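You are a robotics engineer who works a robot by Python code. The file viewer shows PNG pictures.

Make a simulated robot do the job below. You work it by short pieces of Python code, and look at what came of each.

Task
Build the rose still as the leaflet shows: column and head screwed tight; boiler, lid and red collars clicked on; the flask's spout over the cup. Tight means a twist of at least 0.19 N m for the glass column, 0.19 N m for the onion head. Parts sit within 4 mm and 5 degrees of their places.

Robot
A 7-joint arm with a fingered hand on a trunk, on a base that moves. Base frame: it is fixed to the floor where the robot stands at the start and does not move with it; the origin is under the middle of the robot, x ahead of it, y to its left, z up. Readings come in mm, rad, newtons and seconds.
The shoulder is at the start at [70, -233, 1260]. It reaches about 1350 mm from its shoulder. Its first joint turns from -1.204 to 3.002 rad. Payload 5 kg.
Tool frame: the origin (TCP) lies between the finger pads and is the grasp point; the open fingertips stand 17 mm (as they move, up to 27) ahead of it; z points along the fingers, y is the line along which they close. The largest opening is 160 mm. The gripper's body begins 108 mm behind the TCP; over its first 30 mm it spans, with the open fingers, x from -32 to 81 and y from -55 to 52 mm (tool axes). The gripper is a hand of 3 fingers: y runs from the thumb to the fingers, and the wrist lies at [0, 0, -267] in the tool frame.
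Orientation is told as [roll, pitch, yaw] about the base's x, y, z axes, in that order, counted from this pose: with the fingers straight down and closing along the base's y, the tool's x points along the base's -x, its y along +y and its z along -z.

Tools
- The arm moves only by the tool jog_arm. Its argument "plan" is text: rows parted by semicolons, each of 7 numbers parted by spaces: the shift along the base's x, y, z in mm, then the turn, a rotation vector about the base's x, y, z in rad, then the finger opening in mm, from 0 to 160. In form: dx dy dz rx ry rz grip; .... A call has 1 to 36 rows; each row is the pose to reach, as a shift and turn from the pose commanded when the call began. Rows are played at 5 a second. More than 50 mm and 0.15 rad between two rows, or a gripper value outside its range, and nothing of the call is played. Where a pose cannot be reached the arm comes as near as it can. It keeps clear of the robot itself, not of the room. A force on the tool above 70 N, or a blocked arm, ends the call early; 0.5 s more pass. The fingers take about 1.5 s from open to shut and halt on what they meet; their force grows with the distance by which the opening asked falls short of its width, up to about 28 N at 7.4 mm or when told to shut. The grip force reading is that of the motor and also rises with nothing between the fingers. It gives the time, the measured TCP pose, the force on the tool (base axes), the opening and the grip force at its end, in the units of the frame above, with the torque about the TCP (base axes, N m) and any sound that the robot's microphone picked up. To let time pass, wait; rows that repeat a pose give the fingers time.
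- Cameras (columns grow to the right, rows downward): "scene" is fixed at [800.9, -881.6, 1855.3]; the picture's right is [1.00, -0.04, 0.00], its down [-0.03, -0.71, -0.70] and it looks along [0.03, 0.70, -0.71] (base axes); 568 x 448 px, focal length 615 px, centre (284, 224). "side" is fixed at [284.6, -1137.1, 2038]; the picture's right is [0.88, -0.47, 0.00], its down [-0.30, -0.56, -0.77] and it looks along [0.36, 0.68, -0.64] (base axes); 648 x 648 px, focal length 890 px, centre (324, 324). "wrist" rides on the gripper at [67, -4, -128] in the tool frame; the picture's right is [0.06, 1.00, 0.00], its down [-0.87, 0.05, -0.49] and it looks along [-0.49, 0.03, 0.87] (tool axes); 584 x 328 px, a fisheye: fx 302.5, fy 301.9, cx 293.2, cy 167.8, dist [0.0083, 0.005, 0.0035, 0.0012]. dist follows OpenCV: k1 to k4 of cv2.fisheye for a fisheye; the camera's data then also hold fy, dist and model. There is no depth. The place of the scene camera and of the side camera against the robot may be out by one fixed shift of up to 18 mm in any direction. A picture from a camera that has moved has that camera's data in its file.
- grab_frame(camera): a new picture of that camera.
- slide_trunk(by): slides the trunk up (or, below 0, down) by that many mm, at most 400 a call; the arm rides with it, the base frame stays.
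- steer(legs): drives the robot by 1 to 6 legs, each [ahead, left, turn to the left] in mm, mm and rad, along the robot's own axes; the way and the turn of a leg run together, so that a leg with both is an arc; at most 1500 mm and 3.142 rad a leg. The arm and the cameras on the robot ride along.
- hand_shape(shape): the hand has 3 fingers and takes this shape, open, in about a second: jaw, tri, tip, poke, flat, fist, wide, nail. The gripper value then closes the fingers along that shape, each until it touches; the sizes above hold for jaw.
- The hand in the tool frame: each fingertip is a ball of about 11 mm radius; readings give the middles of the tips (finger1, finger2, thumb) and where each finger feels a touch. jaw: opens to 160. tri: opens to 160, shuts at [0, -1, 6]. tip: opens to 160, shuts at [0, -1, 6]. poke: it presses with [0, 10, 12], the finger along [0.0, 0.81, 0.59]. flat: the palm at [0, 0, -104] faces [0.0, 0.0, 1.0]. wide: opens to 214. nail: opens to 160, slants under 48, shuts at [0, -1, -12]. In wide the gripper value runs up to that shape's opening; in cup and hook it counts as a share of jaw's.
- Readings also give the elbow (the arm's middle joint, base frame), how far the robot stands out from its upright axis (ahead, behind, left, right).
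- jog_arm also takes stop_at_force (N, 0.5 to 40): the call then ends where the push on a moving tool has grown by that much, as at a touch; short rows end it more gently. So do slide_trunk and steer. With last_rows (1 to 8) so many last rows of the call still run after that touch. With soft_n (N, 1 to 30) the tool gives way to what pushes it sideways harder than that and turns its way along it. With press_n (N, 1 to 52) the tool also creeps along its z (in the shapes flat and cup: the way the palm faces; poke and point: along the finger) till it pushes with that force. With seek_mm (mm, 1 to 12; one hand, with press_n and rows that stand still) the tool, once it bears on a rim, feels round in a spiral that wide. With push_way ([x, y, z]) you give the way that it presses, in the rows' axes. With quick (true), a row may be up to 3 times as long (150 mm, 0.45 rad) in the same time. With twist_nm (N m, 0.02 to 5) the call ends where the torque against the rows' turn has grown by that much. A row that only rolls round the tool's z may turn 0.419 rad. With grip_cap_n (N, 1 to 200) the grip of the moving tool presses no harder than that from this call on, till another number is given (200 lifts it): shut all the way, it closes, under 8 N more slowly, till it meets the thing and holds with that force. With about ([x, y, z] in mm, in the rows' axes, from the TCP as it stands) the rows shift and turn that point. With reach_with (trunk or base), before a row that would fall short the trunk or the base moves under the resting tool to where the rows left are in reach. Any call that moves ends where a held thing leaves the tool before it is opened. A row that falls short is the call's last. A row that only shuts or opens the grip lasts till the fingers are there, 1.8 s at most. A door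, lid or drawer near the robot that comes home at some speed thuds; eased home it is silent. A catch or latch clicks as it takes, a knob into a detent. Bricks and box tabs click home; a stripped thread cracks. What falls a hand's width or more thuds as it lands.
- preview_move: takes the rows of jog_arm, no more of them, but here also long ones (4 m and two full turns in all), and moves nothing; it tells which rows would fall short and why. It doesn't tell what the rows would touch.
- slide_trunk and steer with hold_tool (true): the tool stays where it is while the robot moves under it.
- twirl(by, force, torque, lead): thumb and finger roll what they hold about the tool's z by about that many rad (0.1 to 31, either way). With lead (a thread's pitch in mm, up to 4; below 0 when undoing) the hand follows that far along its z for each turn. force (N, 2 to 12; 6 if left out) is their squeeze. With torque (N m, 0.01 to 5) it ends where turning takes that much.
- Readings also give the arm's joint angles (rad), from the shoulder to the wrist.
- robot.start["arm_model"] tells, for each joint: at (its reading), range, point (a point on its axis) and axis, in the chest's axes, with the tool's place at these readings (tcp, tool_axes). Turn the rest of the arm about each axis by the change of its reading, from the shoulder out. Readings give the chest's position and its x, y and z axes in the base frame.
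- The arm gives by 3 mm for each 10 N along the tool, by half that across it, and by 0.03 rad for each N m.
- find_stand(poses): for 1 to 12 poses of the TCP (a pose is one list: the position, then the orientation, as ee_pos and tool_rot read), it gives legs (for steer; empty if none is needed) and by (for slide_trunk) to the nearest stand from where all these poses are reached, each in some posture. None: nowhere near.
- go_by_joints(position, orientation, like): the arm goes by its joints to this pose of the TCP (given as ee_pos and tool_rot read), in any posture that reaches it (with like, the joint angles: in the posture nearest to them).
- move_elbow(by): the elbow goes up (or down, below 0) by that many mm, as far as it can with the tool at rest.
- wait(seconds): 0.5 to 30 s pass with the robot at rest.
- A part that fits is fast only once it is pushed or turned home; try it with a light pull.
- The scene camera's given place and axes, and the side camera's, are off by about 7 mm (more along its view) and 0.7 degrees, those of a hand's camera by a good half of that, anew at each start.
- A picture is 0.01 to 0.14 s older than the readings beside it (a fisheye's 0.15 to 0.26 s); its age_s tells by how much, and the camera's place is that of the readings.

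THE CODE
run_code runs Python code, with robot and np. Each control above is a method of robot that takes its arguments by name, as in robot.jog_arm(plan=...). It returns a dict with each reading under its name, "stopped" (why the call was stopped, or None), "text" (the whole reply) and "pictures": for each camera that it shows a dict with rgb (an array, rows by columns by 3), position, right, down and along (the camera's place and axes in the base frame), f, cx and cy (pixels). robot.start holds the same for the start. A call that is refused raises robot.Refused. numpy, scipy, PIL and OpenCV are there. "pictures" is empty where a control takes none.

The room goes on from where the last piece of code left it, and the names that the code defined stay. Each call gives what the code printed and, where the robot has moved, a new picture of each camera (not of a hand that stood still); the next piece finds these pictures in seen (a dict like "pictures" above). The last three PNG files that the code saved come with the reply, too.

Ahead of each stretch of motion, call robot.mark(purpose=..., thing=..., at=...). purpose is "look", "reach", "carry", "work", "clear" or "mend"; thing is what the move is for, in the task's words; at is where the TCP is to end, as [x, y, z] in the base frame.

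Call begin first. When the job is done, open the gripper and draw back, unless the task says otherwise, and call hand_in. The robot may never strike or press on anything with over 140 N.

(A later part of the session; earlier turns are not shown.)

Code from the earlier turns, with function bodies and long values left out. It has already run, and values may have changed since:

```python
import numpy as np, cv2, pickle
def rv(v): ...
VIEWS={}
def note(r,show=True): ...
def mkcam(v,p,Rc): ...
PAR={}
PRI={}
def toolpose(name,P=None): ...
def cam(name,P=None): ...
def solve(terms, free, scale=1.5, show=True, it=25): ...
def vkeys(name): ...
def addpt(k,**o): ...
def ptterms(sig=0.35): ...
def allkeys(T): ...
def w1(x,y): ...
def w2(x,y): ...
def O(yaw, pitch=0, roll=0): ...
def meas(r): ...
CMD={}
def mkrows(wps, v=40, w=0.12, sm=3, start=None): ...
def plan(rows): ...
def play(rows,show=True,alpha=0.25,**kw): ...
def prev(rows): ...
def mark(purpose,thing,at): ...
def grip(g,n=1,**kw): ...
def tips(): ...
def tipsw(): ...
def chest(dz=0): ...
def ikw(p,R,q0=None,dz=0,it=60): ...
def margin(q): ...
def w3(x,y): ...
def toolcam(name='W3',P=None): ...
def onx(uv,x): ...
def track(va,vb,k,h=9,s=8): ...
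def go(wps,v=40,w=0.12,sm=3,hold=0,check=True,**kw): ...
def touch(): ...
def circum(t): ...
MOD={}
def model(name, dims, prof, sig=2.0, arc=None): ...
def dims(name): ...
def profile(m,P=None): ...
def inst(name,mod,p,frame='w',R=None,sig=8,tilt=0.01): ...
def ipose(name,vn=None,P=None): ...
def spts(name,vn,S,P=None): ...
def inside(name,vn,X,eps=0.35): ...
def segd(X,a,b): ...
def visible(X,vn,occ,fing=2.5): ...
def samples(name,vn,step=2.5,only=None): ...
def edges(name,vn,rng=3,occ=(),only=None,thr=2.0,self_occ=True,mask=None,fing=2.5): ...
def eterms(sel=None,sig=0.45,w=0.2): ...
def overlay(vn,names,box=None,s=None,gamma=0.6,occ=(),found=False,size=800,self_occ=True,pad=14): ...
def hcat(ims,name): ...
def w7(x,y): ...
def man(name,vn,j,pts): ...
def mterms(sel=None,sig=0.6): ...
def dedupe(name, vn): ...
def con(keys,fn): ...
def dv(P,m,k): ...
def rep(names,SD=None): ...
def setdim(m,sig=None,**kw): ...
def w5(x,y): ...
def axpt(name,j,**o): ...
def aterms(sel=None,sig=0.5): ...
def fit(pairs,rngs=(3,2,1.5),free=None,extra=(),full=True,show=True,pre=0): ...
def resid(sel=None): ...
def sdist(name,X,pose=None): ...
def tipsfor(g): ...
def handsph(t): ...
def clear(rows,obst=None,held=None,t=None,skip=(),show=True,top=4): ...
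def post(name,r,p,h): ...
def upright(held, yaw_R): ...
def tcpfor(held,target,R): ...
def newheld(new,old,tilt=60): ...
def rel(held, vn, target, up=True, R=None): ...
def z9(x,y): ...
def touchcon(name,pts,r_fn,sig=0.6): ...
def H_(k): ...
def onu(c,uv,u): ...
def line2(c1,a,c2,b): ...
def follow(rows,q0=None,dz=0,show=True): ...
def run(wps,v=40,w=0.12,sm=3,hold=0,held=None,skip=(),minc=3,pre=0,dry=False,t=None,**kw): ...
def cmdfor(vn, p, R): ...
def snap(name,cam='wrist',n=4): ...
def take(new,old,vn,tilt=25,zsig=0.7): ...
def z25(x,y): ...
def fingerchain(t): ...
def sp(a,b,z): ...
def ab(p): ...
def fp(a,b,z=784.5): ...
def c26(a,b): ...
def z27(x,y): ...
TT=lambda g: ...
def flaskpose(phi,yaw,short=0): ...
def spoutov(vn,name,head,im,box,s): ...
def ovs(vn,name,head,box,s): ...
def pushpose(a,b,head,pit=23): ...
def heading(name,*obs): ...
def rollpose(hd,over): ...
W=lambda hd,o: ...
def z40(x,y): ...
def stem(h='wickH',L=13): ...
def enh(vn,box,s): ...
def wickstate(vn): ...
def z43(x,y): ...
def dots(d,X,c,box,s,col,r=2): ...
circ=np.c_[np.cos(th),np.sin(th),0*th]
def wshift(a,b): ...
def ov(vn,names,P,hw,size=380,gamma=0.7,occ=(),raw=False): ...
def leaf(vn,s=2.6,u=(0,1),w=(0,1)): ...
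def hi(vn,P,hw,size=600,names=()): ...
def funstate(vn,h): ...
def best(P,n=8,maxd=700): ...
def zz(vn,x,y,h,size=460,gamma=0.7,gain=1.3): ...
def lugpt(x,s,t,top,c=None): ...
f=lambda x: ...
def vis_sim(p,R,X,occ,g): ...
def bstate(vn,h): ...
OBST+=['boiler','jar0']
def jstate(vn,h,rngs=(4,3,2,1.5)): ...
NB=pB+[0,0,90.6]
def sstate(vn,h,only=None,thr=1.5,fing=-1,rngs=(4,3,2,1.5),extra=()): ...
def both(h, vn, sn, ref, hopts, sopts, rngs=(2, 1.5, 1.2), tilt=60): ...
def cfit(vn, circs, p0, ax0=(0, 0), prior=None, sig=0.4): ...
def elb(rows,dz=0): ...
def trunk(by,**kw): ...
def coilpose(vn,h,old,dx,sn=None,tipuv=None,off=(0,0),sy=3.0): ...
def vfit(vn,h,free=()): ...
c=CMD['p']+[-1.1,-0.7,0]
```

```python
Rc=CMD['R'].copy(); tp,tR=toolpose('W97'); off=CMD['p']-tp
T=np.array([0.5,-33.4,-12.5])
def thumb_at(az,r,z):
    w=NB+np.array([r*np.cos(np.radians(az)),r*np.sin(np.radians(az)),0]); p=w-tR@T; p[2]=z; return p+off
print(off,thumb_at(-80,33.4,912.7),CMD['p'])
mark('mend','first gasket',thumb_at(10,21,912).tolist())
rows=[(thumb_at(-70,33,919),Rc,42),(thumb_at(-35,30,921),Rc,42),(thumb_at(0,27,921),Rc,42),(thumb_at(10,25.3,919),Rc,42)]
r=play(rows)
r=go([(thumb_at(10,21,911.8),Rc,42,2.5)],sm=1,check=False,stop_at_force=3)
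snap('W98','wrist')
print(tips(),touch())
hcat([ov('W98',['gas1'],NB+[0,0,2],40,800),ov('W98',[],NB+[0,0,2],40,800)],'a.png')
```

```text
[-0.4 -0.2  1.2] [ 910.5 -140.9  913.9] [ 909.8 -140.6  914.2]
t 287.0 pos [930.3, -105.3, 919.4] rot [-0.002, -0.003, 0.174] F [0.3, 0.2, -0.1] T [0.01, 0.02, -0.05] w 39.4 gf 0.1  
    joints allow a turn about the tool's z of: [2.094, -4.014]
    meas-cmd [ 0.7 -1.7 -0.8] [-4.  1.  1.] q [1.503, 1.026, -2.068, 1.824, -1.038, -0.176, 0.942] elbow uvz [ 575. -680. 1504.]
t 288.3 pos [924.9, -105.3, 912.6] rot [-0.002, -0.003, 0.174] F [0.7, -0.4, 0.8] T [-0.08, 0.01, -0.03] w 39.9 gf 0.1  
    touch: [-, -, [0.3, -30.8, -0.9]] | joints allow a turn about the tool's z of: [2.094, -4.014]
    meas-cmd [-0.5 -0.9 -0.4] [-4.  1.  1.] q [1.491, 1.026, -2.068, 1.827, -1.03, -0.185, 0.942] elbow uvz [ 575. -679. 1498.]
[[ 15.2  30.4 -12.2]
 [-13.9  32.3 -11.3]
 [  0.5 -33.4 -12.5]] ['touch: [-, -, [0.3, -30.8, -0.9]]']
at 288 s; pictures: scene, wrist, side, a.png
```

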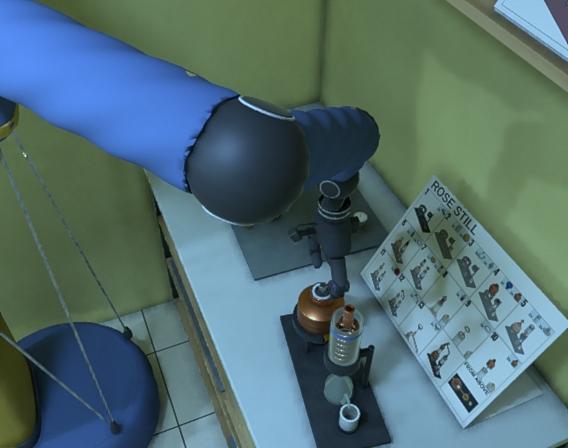

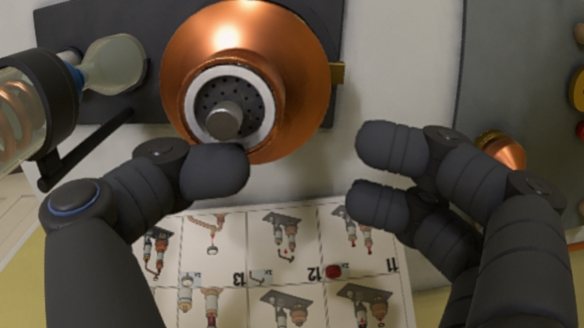

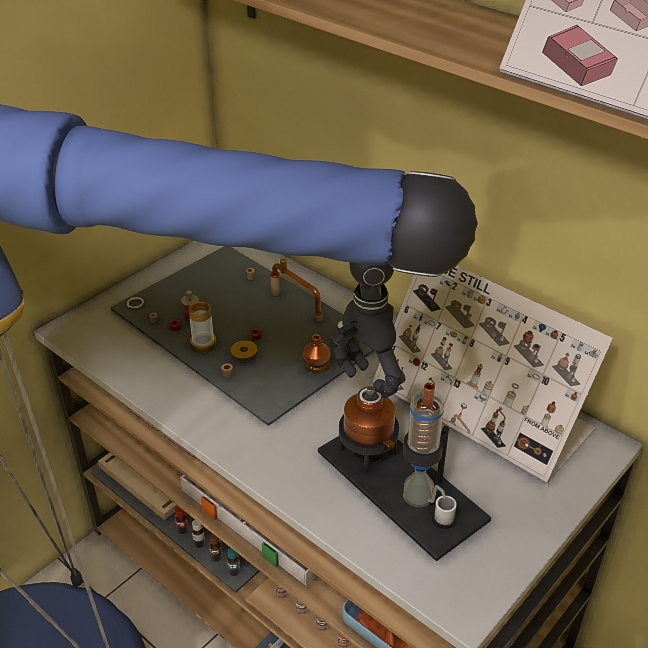

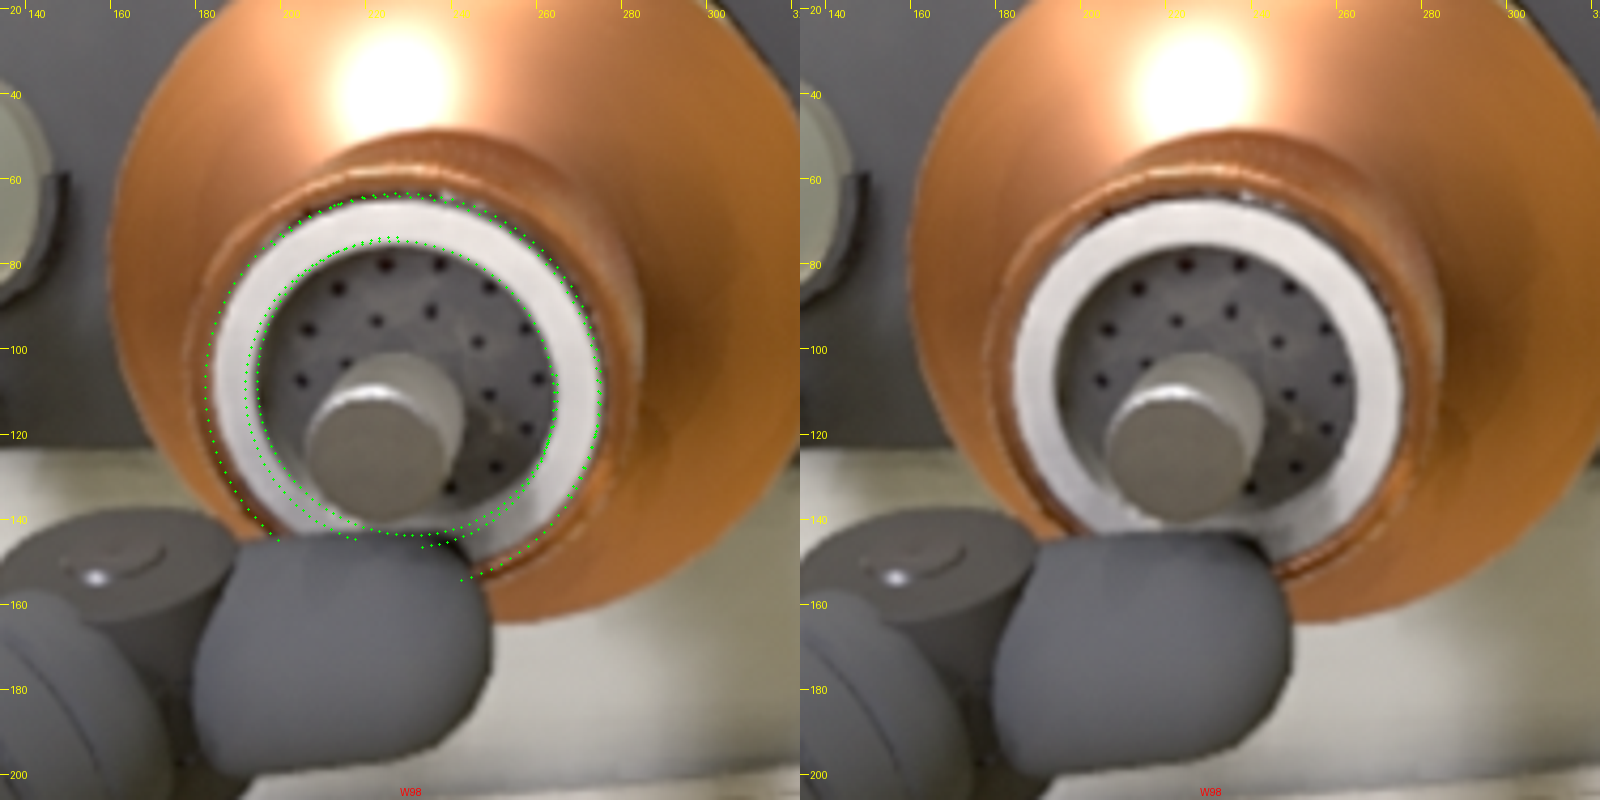

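```python
inst('gas2','gasket2',NB+[0,0,-3.],tilt=150); PRI['i:gas2'][1][:3]=[2,2,3]
vfit('W98','gas2')
fit([('gas2','W98',dict(thr=2,fing=1,occ=['sieve','boiler'])),('tripod','W98',dict(thr=1.0,only=[1,2],occ=['boiler','jar'])),('boiler','W98',dict(thr=1.5,only=[2,4,5],occ=['gas2','jar'])),('holder','W98',dict(thr=1.0,only=[1,2],occ=['jar']))],rngs=(4,3,2,1.5),full=False,free=['i:gas2','v:W98'],show=False)
print(PAR['i:gas2']-np.r_[NB,0,0],PAR['v:W98']); resid(lambda a,b:b=='W98')
snap('S38','side',4); snap('C37','scene',4)
hcat([ov('W98',['gas2','boiler'],NB+[0,0,2],32,700),ov('S38',[],NB+[0,0,2],32,600),ov('C37',[],NB+[0,0,2],32,600)],'a.png')
```

```text
v [-0.5 -0.3  0.3  1.5 -3.1  1.6]
tripod/W98 n22/31 0.81; boiler/W98 n169/200 0.79; holder/W98 n113/131 0.52; cup/W98 n15/28 0.67; 
[ -0.8  -0.4  -3.  -13.5  10.1] [-0.6 -0.2  0.4  1.3 -3.1  2.1]
tripod/W98 n21/31 0.90; boiler/W98 n168/200 0.77; holder/W98 n114/131 0.52; cup/W98 n15/28 0.67; gas2/W98 n175/253 0.32;
at 288 s; pictures: a.png
```

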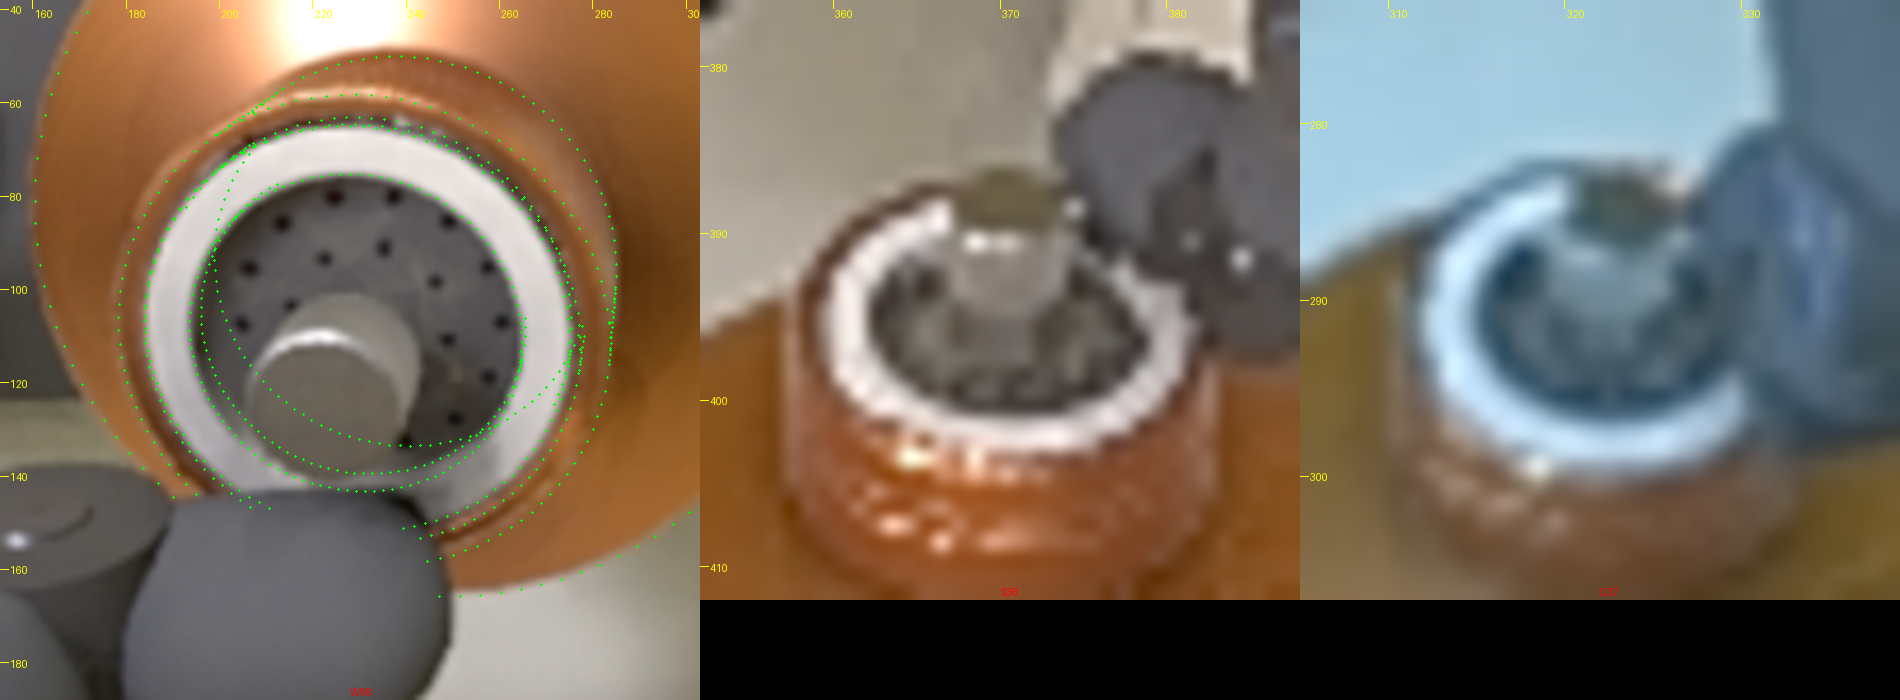

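```python
Pl=np.array(PAR['p:lid']); Pc=np.array(PAR['p:column'])
print(Pl,Pc, PAR['i:o_lid'],PAR['d:o_lid'],PAR['i:o_column'],PAR['d:o_column'])
bl=best(Pl,8); print(bl); bc=best(Pc-[0,0,50],8); print(bc)
import inspect
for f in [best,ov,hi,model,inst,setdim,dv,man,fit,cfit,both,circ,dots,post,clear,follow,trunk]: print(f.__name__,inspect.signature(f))
```

```text
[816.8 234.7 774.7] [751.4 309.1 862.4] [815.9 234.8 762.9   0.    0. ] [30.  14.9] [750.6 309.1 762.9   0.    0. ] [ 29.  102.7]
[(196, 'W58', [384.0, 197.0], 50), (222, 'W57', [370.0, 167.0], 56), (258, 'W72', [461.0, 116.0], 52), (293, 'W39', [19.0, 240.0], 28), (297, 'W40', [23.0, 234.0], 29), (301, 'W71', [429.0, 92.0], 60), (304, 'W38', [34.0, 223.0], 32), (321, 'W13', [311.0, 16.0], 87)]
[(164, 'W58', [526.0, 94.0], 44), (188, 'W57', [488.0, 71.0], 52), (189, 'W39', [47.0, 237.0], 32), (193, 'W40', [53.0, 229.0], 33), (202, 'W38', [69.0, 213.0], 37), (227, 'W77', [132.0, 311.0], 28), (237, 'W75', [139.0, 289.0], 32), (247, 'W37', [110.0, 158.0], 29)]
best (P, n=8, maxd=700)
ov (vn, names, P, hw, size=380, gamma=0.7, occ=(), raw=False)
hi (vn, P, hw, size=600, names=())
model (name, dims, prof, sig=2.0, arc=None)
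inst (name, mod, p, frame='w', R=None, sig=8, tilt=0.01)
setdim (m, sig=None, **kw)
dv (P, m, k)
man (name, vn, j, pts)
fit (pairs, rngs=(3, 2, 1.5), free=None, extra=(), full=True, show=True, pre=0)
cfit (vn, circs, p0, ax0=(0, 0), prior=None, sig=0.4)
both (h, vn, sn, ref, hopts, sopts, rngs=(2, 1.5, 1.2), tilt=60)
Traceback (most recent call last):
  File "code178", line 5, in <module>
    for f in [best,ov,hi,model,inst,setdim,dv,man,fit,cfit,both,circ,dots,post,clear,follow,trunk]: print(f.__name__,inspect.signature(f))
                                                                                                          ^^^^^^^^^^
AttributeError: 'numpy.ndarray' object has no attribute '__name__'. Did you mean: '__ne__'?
at 288 s; pictures: none, as the robot has not moved
```

```python
ims=[ov(v,[],Pl-[0,0,6],42,520,raw=False) for v in ['W58','W57','W72']]
hcat(ims,'a.png')
ims=[ov(v,[],Pl-[0,0,6],42,520) for v in ['W39','W40','W38']]
hcat(ims,'b.png')
ims=[ov(v,[],Pc-[0,0,50],70,520) for v in ['W58','W57','W39']]
hcat(ims,'c.png')
```

```text
at 288 s; pictures: a.png, b.png, c.png
```

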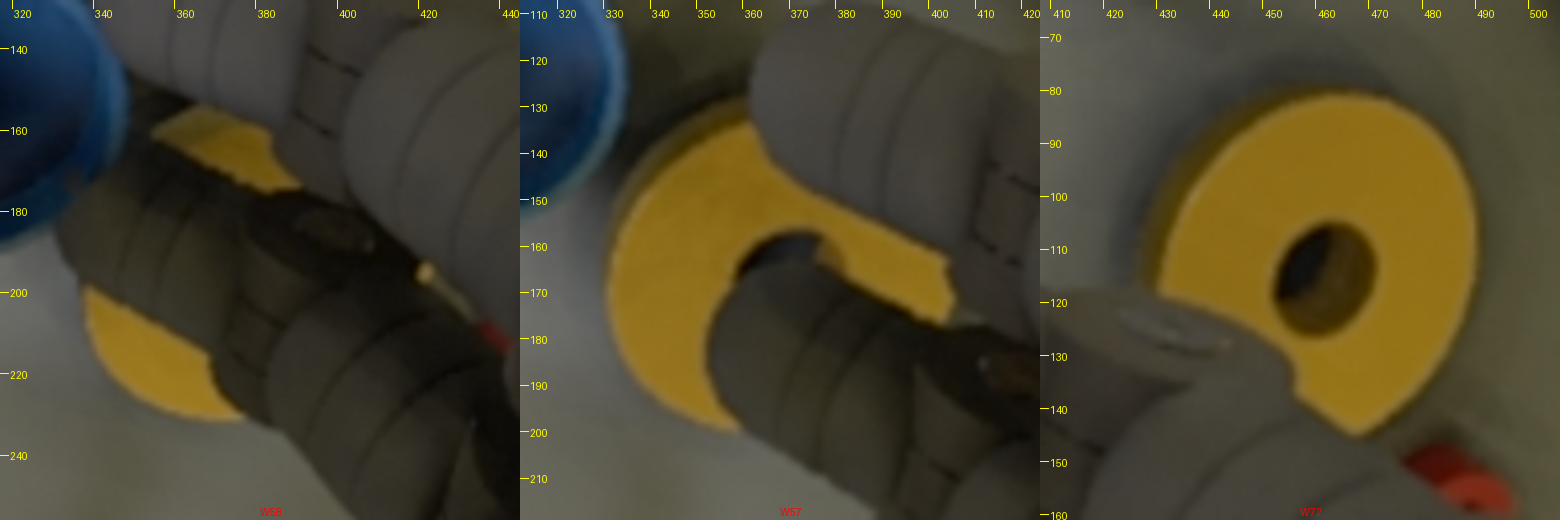

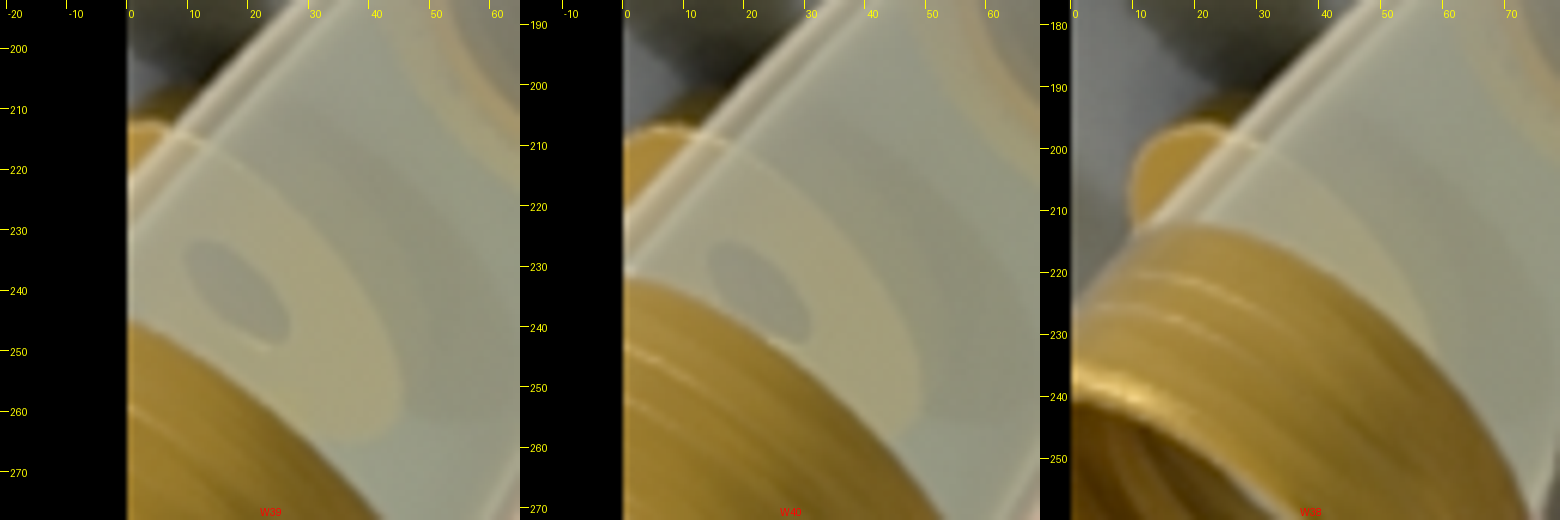

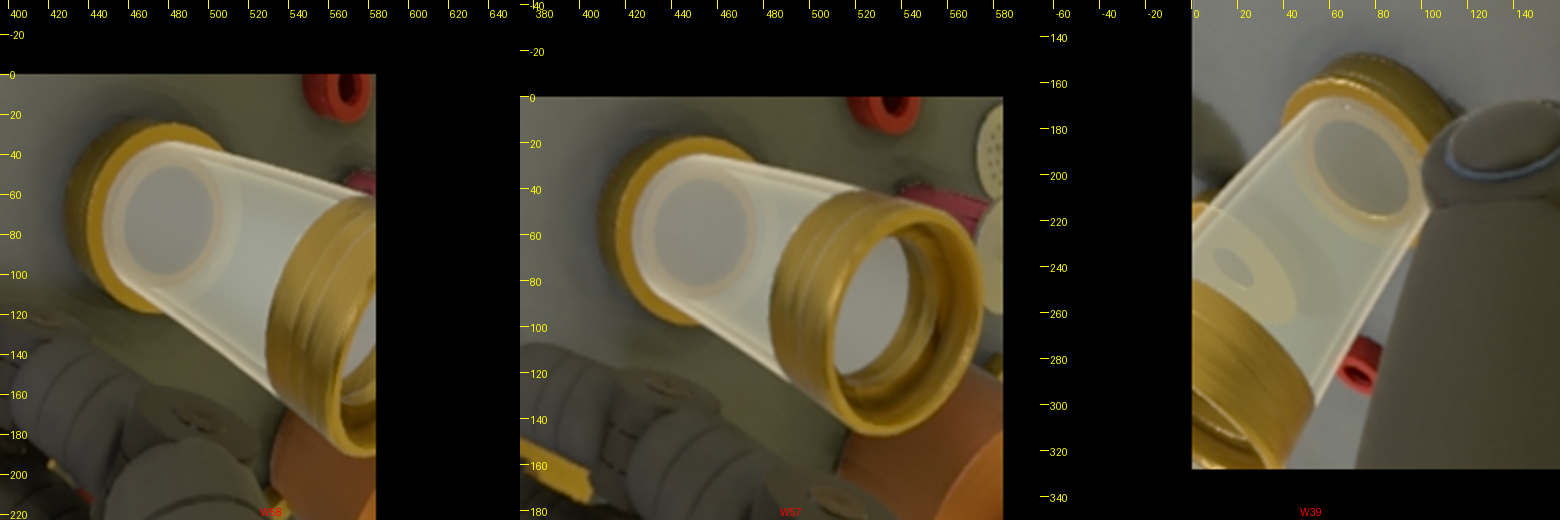

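```python
for m in ['gasket2','jar','boiler','coil','sieve','collar','o_lid']:
    d=dict(zip(MOD[m]['names'],PAR['d:'+m])); print(m,{k:round(float(v),1) for k,v in d.items()}); print('   ',np.round(eval(MOD[m]['prof'],{},d),1).tolist())
ims=[ov(v,[],Pl-[0,0,6],42,520,gamma=0.5) for v in ['W71','W37','W13']]
hcat(ims,'a.png')
ims=[ov(v,[],Pl-[0,0,6],42,520,gamma=0.6) for v in ['S38','C37','W72']]
hcat(ims,'b.png')
print(best(Pl,24))
```

```text
gasket2 {'r': 19.9, 'h': 3.9, 'ri': 15.5}
    [[15.5, 0.0], [19.9, 0.0], [19.9, 3.9], [15.5, 3.9], [15.5, 0.0]]
jar {'r': 27.6, 'H': 119.9, 'ri': 24.7, 'b1': 98.0, 'b2': 105.6, 't': 3.0, 'rh': 5.0}
    [[5.0, 0.0], [27.6, 0.0], [27.6, 98.0], [27.6, 105.6], [27.6, 119.9], [24.7, 119.9], [24.7, 3.0], [5.0, 3.0], [5.0, 0.0]]
boiler {'r': 47.5, 'h1': 54.5, 'rn': 23.3, 'h2': 67.0, 'h': 90.6, 'ri': 20.6}
    [[0.0, 0.0], [47.5, 0.0], [47.5, 54.5], [23.3, 67.0], [23.3, 90.6], [20.6, 90.6], [20.6, 67.0], [0.0, 67.0]]
coil {'L': 18.0, 'rs': 4.0, 'rf': 11.0, 'hf': 3.0, 'r': 20.7, 'z1': 11.0, 'z2': 102.0, 'rt': 8.7, 'H': 147.2, 'ri': 5.9, 'zr': 120.0}
    [[0.0, -18.0], [4.0, -18.0], [4.0, 0.0], [11.0, 0.0], [11.0, 3.0], [4.0, 3.0], [20.7, 11.0], [20.7, 102.0], [8.7, 106.0], [8.7, 120.0], [8.7, 147.2], [5.9, 147.2], [5.9, 132.2], [0.0, 132.2]]
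sieve {'r': 19.8, 't': 1.8, 'rn': 2.9, 'h1': 13.7, 'rk': 6.5, 'h': 23.6}
    [[0.0, 0.0], [19.8, 0.0], [19.8, 1.8], [2.9, 1.8], [2.9, 13.7], [6.5, 13.7], [6.5, 23.6], [0.0, 23.6]]
collar {'r': 12.4, 'h': 11.0, 'ri': 6.5}
    [[6.5, 0.0], [12.4, 0.0], [12.4, 11.0], [6.5, 11.0], [6.5, 0.0]]
o_lid {'r': 30.0, 'h': 14.9}
    [[0.0, 0.0], [30.0, 0.0], [30.0, 14.9], [0.0, 14.9]]
[(196, 'W58', [384.0, 197.0], 50), (222, 'W57', [370.0, 167.0], 56), (258, 'W72', [461.0, 116.0], 52), (293, 'W39', [19.0, 240.0], 28), (297, 'W40', [23.0, 234.0], 29), (301, 'W71', [429.0, 92.0], 60), (304, 'W38', [34.0, 223.0], 32), (321, 'W13', [311.0, 16.0], 87), (338, 'W75', [166.0, 316.0], 29), (346, 'W37', [72.0, 150.0], 27), (537, 'W2', [151.0, 145.0], 54), (538, 'W1', [150.0, 146.0], 54), (544, 'W12', [551.0, 172.0], 35), (574, 'W7', [479.0, 186.0], 30), (648, 'W0', [201.0, 249.0], 42), (667, 'W88', [564.0, 91.0], 35), (670, 'W89', [563.0, 91.0], 35), (676, 'W86', [482.0, 84.0], 51), (677, 'W85', [483.0, 84.0], 51)]
at 288 s; pictures: a.png, b.png
```

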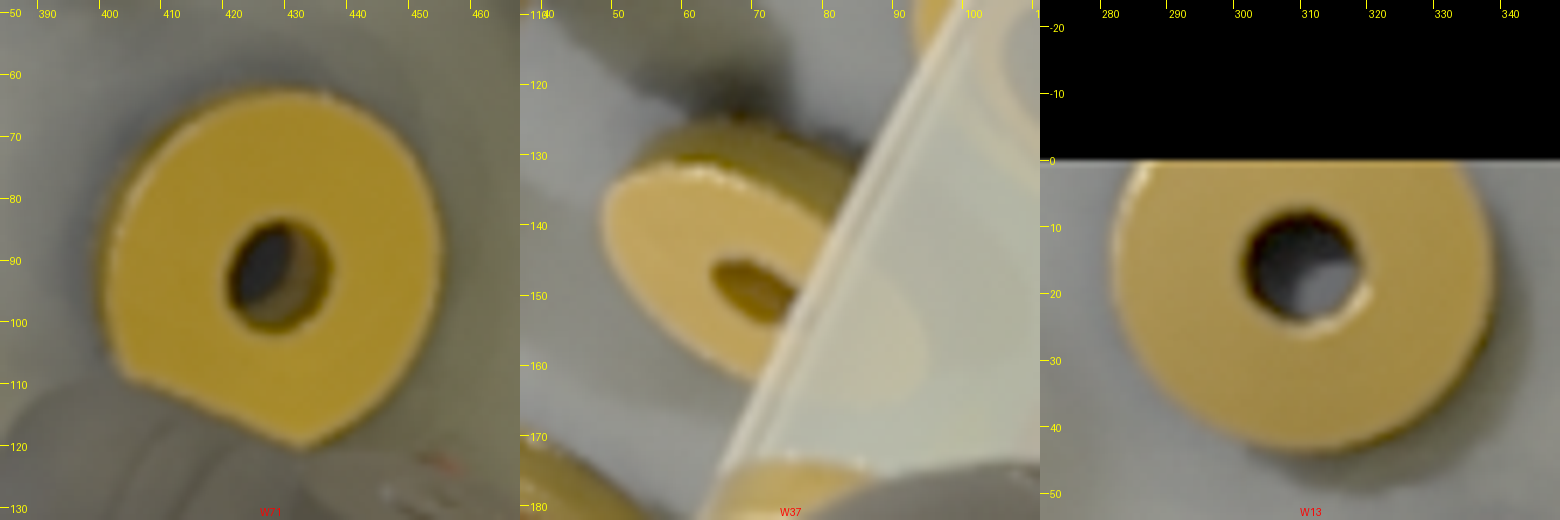

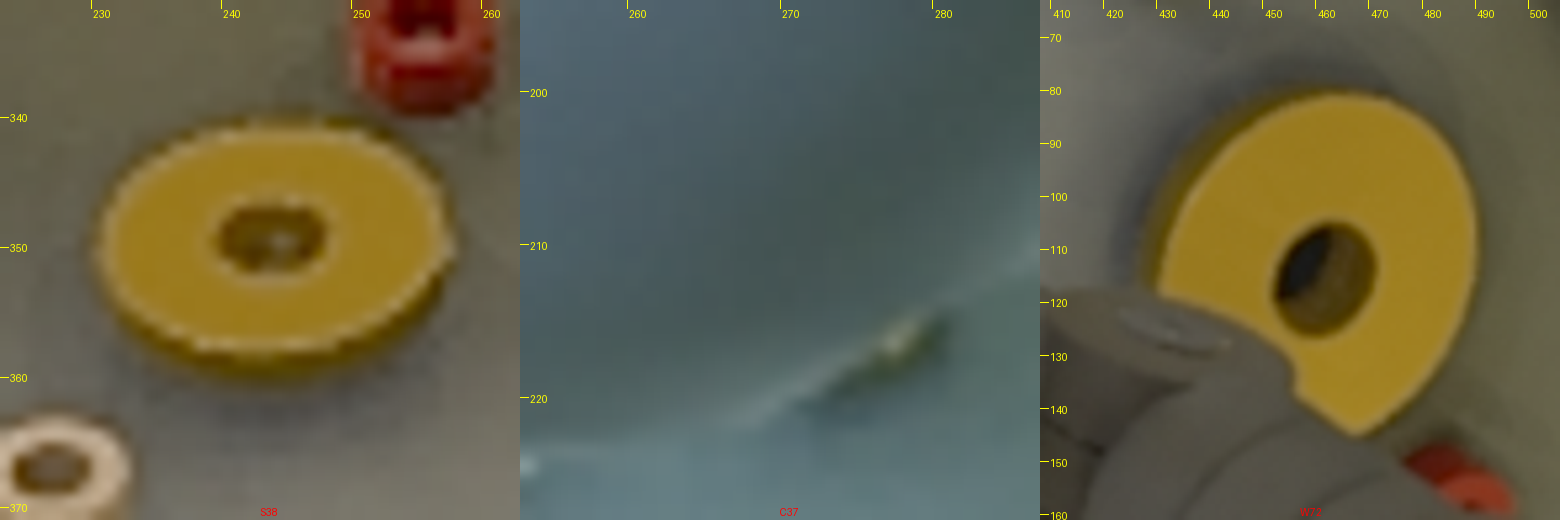

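```python
model('lid',dict(r=29.6,h=14.5,hp=7.5,rp=24.0,ri=9.5),'[(ri,0),(rp,0),(rp,hp),(r,hp),(r,h),(ri,h),(ri,0)]',sig=2.5)
inst('lid0','lid',[816.3,234.8,761.0]); PRI['i:lid0'][1][2]=1.0
vs=['W71','W72','W57','W13','W37']
prs=[('lid0',v,dict(thr=1.5,fing=2,occ=['o_column'] if v=='W37' else [])) for v in vs]+[('lid0','S38',dict(thr=1.5))]
fit(prs,rngs=(4,3,2,1.5),full=False,free=['i:lid0','d:lid']+['v:'+v for v in vs],show=False)
print(PAR['i:lid0'],dict(zip(MOD['lid']['names'],PAR['d:lid'].round(1))),[PAR['v:'+v] for v in vs]); resid(lambda a,b:a=='lid0')
hcat([ov(v,['lid0'],Pl-[0,0,6],40,520,gamma=0.5) for v in ['W71','W72','W37']],'a.png')
hcat([ov(v,['lid0'],Pl-[0,0,6],40,520,gamma=0.5) for v in ['W57','W13','S38']],'b.png')
```

```text
[817.6 235.3 760.4  -0.   -0. ] {'r': np.float64(29.3), 'h': np.float64(13.8), 'hp': np.float64(5.3), 'rp': np.float64(25.9), 'ri': np.float64(9.4)} [array([-0.3,  0.4,  0.2,  0.3,  0.2,  0.2]), array([ 0.4, -0.1,  0. , -0.1, -0.1, -0.2]), array([ 0.1, -0.3,  0. , -0.1, -0.1, -0.1]), array([-1. ,  0.6,  0.1,  0.5,  0.8, -0.1]), array([ 1. ,  0.2,  1.1, -0.7, -0.7,  0.9])]
lid0/W71 n82/112 0.25; lid0/W72 n88/127 0.18; lid0/W57 n51/72 0.19; lid0/W13 n61/100 0.18; lid0/W37 n55/71 0.34; lid0/S38 n54/79 0.26;
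at 288 s; pictures: a.png, b.png
```

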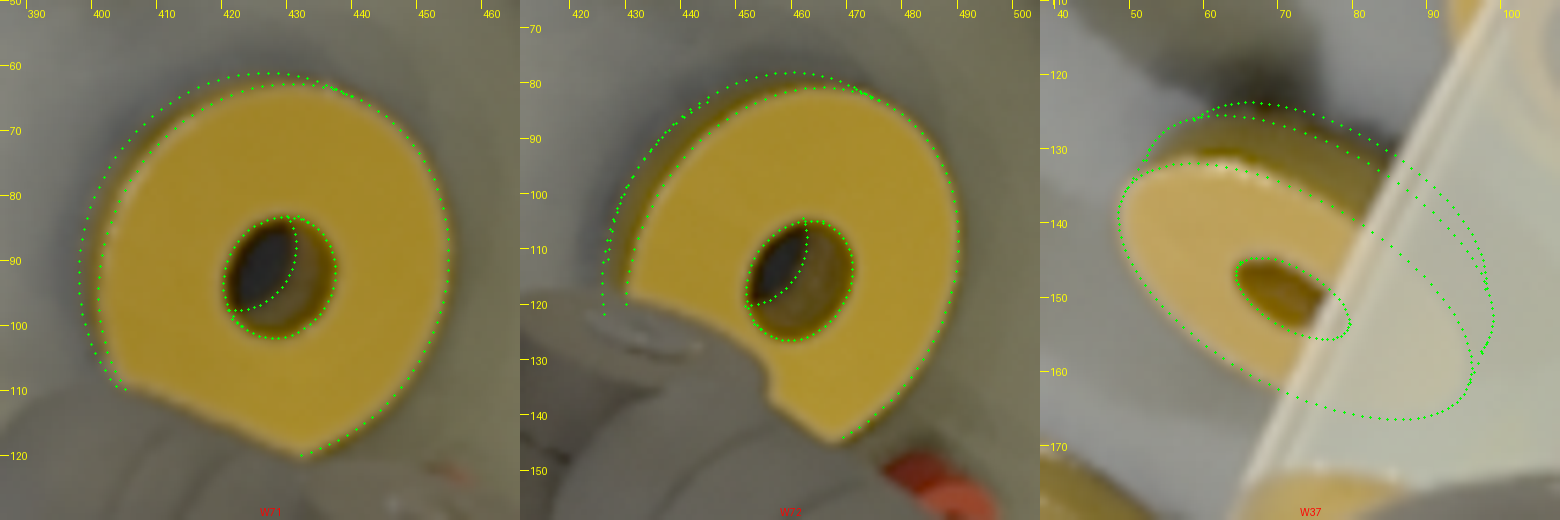

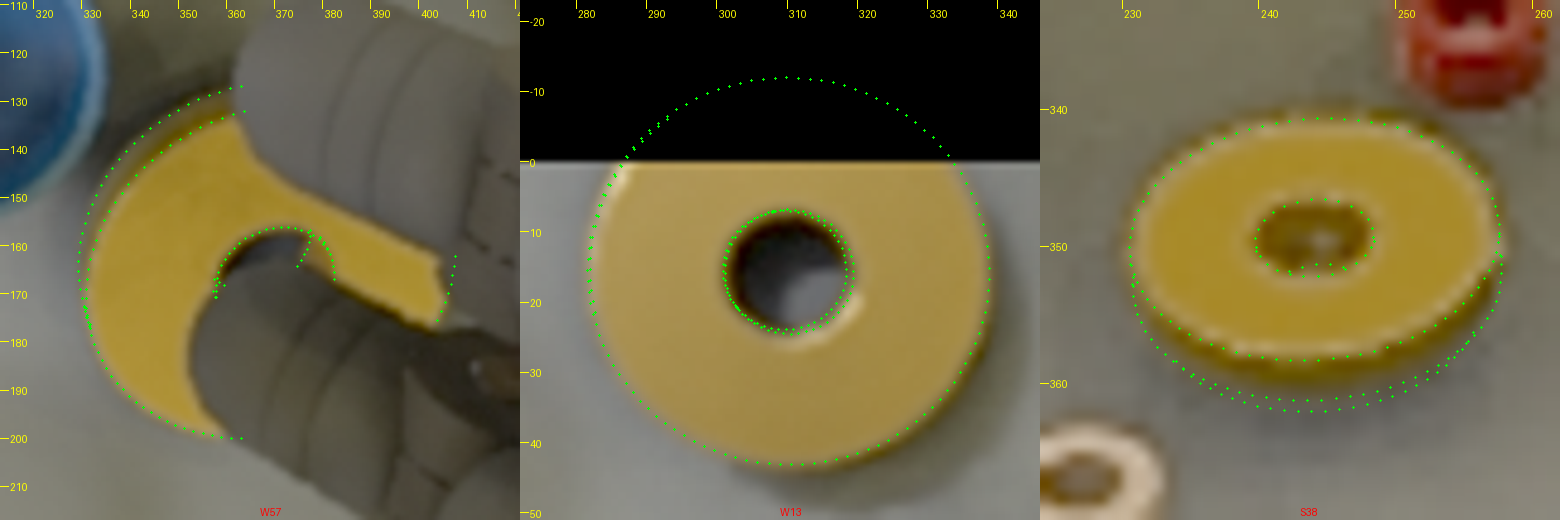

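```python
setdim('lid',hp=8.0,rp=24.0)
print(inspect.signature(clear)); print(OBST)
L0=PAR['i:lid0'][:3].copy(); 
def gR(yaw): return O(yaw)@rv([-0.027,0,0])
for yaw in range(-40,50,10):
    R=gR(yaw); p=np.array([L0[0],L0[1],778.6])-R@np.array([0,1.5,0]); p[2]=778.6
    print(yaw,end=' '); 
    run([(p+[0,0,60],R,76),(p,R,76)],dry=True,skip=('o_lid',)) if False else print(clear([(p+[0,0,40],R,78),(p,R,78)],skip=('o_lid',)))
```

```text
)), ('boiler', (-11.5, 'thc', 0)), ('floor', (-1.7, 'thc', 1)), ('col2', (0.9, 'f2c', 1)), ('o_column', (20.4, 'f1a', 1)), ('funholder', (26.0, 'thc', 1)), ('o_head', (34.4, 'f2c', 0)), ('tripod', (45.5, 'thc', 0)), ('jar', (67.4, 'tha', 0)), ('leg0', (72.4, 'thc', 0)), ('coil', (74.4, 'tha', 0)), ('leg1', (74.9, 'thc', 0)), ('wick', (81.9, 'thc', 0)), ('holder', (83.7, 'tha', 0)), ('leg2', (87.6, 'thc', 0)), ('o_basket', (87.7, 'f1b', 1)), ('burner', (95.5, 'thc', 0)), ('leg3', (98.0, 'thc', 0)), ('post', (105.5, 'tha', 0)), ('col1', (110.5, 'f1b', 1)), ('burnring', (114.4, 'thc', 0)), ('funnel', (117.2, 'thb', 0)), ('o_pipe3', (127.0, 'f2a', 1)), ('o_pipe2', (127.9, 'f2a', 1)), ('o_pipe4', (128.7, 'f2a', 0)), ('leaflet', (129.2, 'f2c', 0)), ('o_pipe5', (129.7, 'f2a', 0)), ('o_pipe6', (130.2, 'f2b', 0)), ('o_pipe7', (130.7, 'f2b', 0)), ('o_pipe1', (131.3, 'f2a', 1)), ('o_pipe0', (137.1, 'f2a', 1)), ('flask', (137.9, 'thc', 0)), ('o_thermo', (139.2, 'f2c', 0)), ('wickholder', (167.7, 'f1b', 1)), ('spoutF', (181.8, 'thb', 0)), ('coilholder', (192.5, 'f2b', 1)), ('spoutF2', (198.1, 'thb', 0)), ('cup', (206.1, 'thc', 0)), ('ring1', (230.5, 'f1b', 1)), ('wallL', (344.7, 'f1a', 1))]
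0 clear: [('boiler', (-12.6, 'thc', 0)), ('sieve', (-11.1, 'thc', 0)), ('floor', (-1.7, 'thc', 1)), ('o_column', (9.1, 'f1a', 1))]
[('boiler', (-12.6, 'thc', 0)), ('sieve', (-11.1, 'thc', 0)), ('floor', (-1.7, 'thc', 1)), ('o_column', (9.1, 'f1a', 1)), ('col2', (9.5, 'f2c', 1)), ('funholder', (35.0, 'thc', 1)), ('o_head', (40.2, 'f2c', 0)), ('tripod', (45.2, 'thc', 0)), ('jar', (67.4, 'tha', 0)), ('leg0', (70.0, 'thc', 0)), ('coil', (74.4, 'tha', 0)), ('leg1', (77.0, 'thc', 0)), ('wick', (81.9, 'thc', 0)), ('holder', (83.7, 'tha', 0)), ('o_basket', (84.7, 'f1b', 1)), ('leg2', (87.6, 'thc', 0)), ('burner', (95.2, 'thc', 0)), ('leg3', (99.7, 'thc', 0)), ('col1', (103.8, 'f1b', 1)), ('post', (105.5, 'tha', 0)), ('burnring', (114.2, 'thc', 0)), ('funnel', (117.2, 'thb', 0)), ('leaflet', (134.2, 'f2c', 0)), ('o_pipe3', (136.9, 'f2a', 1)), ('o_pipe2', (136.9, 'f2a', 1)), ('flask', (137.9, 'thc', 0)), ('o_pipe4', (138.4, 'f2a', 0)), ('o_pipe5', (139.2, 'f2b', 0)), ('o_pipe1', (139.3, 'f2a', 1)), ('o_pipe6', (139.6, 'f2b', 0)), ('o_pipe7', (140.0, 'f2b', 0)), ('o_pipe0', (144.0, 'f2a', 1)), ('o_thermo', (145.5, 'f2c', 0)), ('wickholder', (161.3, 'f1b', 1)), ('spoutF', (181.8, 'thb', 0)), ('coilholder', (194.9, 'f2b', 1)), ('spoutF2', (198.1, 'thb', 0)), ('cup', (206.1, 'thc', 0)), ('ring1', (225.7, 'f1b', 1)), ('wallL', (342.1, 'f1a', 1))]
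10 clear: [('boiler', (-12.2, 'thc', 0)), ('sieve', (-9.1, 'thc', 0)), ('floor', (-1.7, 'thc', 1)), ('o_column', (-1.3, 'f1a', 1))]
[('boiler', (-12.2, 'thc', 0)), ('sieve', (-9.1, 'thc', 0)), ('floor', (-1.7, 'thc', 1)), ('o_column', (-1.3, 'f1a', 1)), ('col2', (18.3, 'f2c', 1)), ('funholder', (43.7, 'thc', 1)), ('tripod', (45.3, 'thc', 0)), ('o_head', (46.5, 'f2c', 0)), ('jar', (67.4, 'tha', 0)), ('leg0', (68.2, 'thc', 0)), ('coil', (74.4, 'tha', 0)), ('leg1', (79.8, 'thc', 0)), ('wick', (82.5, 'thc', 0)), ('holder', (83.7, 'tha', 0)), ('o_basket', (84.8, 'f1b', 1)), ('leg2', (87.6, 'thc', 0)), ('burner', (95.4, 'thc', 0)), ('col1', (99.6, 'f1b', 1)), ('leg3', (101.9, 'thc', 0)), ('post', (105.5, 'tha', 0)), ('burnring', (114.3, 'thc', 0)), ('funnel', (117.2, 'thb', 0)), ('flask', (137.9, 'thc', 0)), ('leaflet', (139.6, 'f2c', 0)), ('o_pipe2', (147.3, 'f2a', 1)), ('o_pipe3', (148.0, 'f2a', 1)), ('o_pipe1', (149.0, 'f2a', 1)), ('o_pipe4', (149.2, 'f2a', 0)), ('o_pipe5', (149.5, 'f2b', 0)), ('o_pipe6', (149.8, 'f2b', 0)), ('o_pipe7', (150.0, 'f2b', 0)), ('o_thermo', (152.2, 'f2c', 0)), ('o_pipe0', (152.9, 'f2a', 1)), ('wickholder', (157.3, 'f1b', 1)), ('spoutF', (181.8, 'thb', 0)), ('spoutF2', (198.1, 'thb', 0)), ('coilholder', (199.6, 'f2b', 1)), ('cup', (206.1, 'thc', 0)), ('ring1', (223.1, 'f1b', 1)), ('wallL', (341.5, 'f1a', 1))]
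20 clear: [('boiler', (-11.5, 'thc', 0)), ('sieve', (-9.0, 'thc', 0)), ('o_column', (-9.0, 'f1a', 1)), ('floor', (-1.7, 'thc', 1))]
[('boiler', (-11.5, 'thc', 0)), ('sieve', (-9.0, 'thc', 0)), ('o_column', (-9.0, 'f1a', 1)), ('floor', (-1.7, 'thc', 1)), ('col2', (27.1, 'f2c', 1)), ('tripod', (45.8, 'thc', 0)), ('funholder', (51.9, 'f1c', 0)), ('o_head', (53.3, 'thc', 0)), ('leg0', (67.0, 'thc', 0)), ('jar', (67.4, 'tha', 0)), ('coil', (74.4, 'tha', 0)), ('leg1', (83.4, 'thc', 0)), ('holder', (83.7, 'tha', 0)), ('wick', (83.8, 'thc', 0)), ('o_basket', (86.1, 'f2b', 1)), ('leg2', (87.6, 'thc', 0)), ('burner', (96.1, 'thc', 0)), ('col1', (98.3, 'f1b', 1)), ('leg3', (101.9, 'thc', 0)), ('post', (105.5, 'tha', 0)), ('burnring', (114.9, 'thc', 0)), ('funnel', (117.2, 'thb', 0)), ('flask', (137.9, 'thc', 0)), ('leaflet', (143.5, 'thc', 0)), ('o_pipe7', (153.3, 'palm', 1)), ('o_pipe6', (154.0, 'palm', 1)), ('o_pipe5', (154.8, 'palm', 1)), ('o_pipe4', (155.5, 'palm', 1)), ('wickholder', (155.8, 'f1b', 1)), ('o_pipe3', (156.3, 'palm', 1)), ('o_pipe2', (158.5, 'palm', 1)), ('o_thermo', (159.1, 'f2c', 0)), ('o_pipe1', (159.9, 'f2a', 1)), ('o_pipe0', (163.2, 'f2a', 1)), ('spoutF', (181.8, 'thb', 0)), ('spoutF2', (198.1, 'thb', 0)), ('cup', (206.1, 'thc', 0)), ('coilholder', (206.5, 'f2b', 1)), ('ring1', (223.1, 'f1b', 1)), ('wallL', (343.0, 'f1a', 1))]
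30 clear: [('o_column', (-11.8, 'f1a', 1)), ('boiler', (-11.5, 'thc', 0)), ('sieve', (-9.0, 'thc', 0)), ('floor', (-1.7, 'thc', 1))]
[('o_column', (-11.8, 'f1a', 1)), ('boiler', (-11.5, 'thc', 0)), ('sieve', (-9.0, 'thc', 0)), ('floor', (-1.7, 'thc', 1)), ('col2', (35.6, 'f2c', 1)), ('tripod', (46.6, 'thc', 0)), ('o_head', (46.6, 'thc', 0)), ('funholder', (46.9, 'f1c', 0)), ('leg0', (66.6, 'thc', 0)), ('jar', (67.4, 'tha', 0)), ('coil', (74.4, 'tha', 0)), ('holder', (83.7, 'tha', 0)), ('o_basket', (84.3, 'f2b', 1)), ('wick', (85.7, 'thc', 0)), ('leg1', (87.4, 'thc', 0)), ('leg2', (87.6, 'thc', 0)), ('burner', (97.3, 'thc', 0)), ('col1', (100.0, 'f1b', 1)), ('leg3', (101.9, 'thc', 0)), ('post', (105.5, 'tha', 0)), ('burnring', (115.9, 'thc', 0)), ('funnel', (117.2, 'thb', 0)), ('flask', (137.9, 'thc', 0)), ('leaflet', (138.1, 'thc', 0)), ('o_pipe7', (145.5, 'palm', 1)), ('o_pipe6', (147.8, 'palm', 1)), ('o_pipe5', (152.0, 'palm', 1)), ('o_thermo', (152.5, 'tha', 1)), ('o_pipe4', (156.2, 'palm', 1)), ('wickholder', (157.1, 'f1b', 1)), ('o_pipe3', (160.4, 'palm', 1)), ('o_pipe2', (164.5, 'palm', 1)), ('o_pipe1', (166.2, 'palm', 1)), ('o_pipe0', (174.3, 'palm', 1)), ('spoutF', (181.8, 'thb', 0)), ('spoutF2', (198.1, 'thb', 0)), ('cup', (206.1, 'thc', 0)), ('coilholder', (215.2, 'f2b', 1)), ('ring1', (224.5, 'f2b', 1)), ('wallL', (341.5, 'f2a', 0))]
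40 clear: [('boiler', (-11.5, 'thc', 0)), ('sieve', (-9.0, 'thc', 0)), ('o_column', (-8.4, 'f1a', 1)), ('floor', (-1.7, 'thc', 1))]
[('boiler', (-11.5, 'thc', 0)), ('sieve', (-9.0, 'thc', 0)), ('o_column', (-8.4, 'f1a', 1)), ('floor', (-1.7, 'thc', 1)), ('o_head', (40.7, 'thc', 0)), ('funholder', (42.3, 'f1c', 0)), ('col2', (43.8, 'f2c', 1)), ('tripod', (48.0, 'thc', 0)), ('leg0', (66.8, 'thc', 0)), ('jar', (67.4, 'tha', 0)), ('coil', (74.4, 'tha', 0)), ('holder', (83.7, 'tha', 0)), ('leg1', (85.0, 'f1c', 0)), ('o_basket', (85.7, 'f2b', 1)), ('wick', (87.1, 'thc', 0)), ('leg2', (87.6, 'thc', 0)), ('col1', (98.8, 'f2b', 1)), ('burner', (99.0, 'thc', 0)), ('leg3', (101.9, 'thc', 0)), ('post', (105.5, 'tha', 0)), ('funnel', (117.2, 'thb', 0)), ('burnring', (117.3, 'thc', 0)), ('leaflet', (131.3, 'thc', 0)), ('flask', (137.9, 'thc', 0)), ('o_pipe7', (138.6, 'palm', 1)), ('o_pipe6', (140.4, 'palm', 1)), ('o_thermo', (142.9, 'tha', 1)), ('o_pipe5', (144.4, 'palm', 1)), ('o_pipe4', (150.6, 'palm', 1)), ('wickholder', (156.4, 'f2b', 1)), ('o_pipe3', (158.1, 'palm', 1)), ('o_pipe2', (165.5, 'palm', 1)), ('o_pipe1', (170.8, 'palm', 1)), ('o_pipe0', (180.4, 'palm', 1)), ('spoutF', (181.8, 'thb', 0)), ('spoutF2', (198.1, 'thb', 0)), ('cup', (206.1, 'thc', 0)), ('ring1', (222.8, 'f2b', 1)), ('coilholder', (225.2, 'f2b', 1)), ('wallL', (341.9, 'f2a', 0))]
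at 288 s; pictures: none, as the robot has not moved
```

```python
post('gasket1',19.9,NB+[0,0,-3.5],3.9) if False else None
Rl=gR(0); pl=np.array([L0[0],L0[1],778.6])-Rl@np.array([0,1.5,0]); pl[2]=778.6
mark('reach','brass lid',pl.tolist())
c0=CMD['p'].copy()
wps=[(c0+[3,2,22],CMD['R'],44,14),(c0+[-5,40,50],CMD['R'],60),(np.array([840,170,935]),gR(2),110),(pl+[0,0,118],Rl,130)]
r=run(wps,skip=('boiler','sieve'))
r=robot.hand_shape(shape='tip'); note(r); CMD['g']=160
print(CMD)
snap('W99','wrist')
fit([('lid0','W99',dict(thr=1.5,fing=2))],rngs=(4,3,2),full=False,free=['v:W99'],show=False); print(PAR['v:W99']); resid(lambda a,b:b=='W99')
hcat([ov('W99',['lid0'],Pl-[0,0,6],45,700,gamma=0.6),ov('W99',[],Pc-[0,0,40],60,700,gamma=0.6)],'a.png')
```

```text
clear: [('o_column', (24.6, 'f1c', 12)), ('tripod', (63.1, 'f1c', 0)), ('jar', (67.4, 'tha', 0)), ('coil', (74.4, 'tha', 0))]
joint margin (0.3, 5, 4) err 0.0 q [ 1.4  0.5 -1.9  1.8 -1.1 -0.3  1.6] shelf (120, 10)
t 291.3 pos [818.1, 232.1, 895.5] rot [0.029, 0.007, 0.004] F [0.3, 0.5, -0.6] T [0.0, 0.0, 0.02] w 126.9 gf 0.1  
    joints allow a turn about the tool's z of: [1.396, -4.712]
    meas-cmd [ 0.5 -1.7 -1.1] [2. 7. 4.] q [1.396, 0.494, -1.965, 1.796, -1.108, -0.253, 1.62] elbow uvz [ 757. -451. 1438.]
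t 292.2 pos [818.0, 231.9, 895.5] rot [0.029, 0.007, 0.004] F [-0.2, 0.0, 0.2] T [0.03, -0.03, -0.01] w 159.8 gf 0.0  
{'p': array([817.6, 233.8, 896.6]), 'R': array([[-1.,  0.,  0.],
       [ 0.,  1.,  0.],
       [ 0.,  0., -1.]]), 'g': 160}
[-0.3  1.2  0.9  0.5  0.1  0. ]
lid0/W99 n112/167 0.32;
at 292 s; pictures: scene, wrist, side, a.png
```

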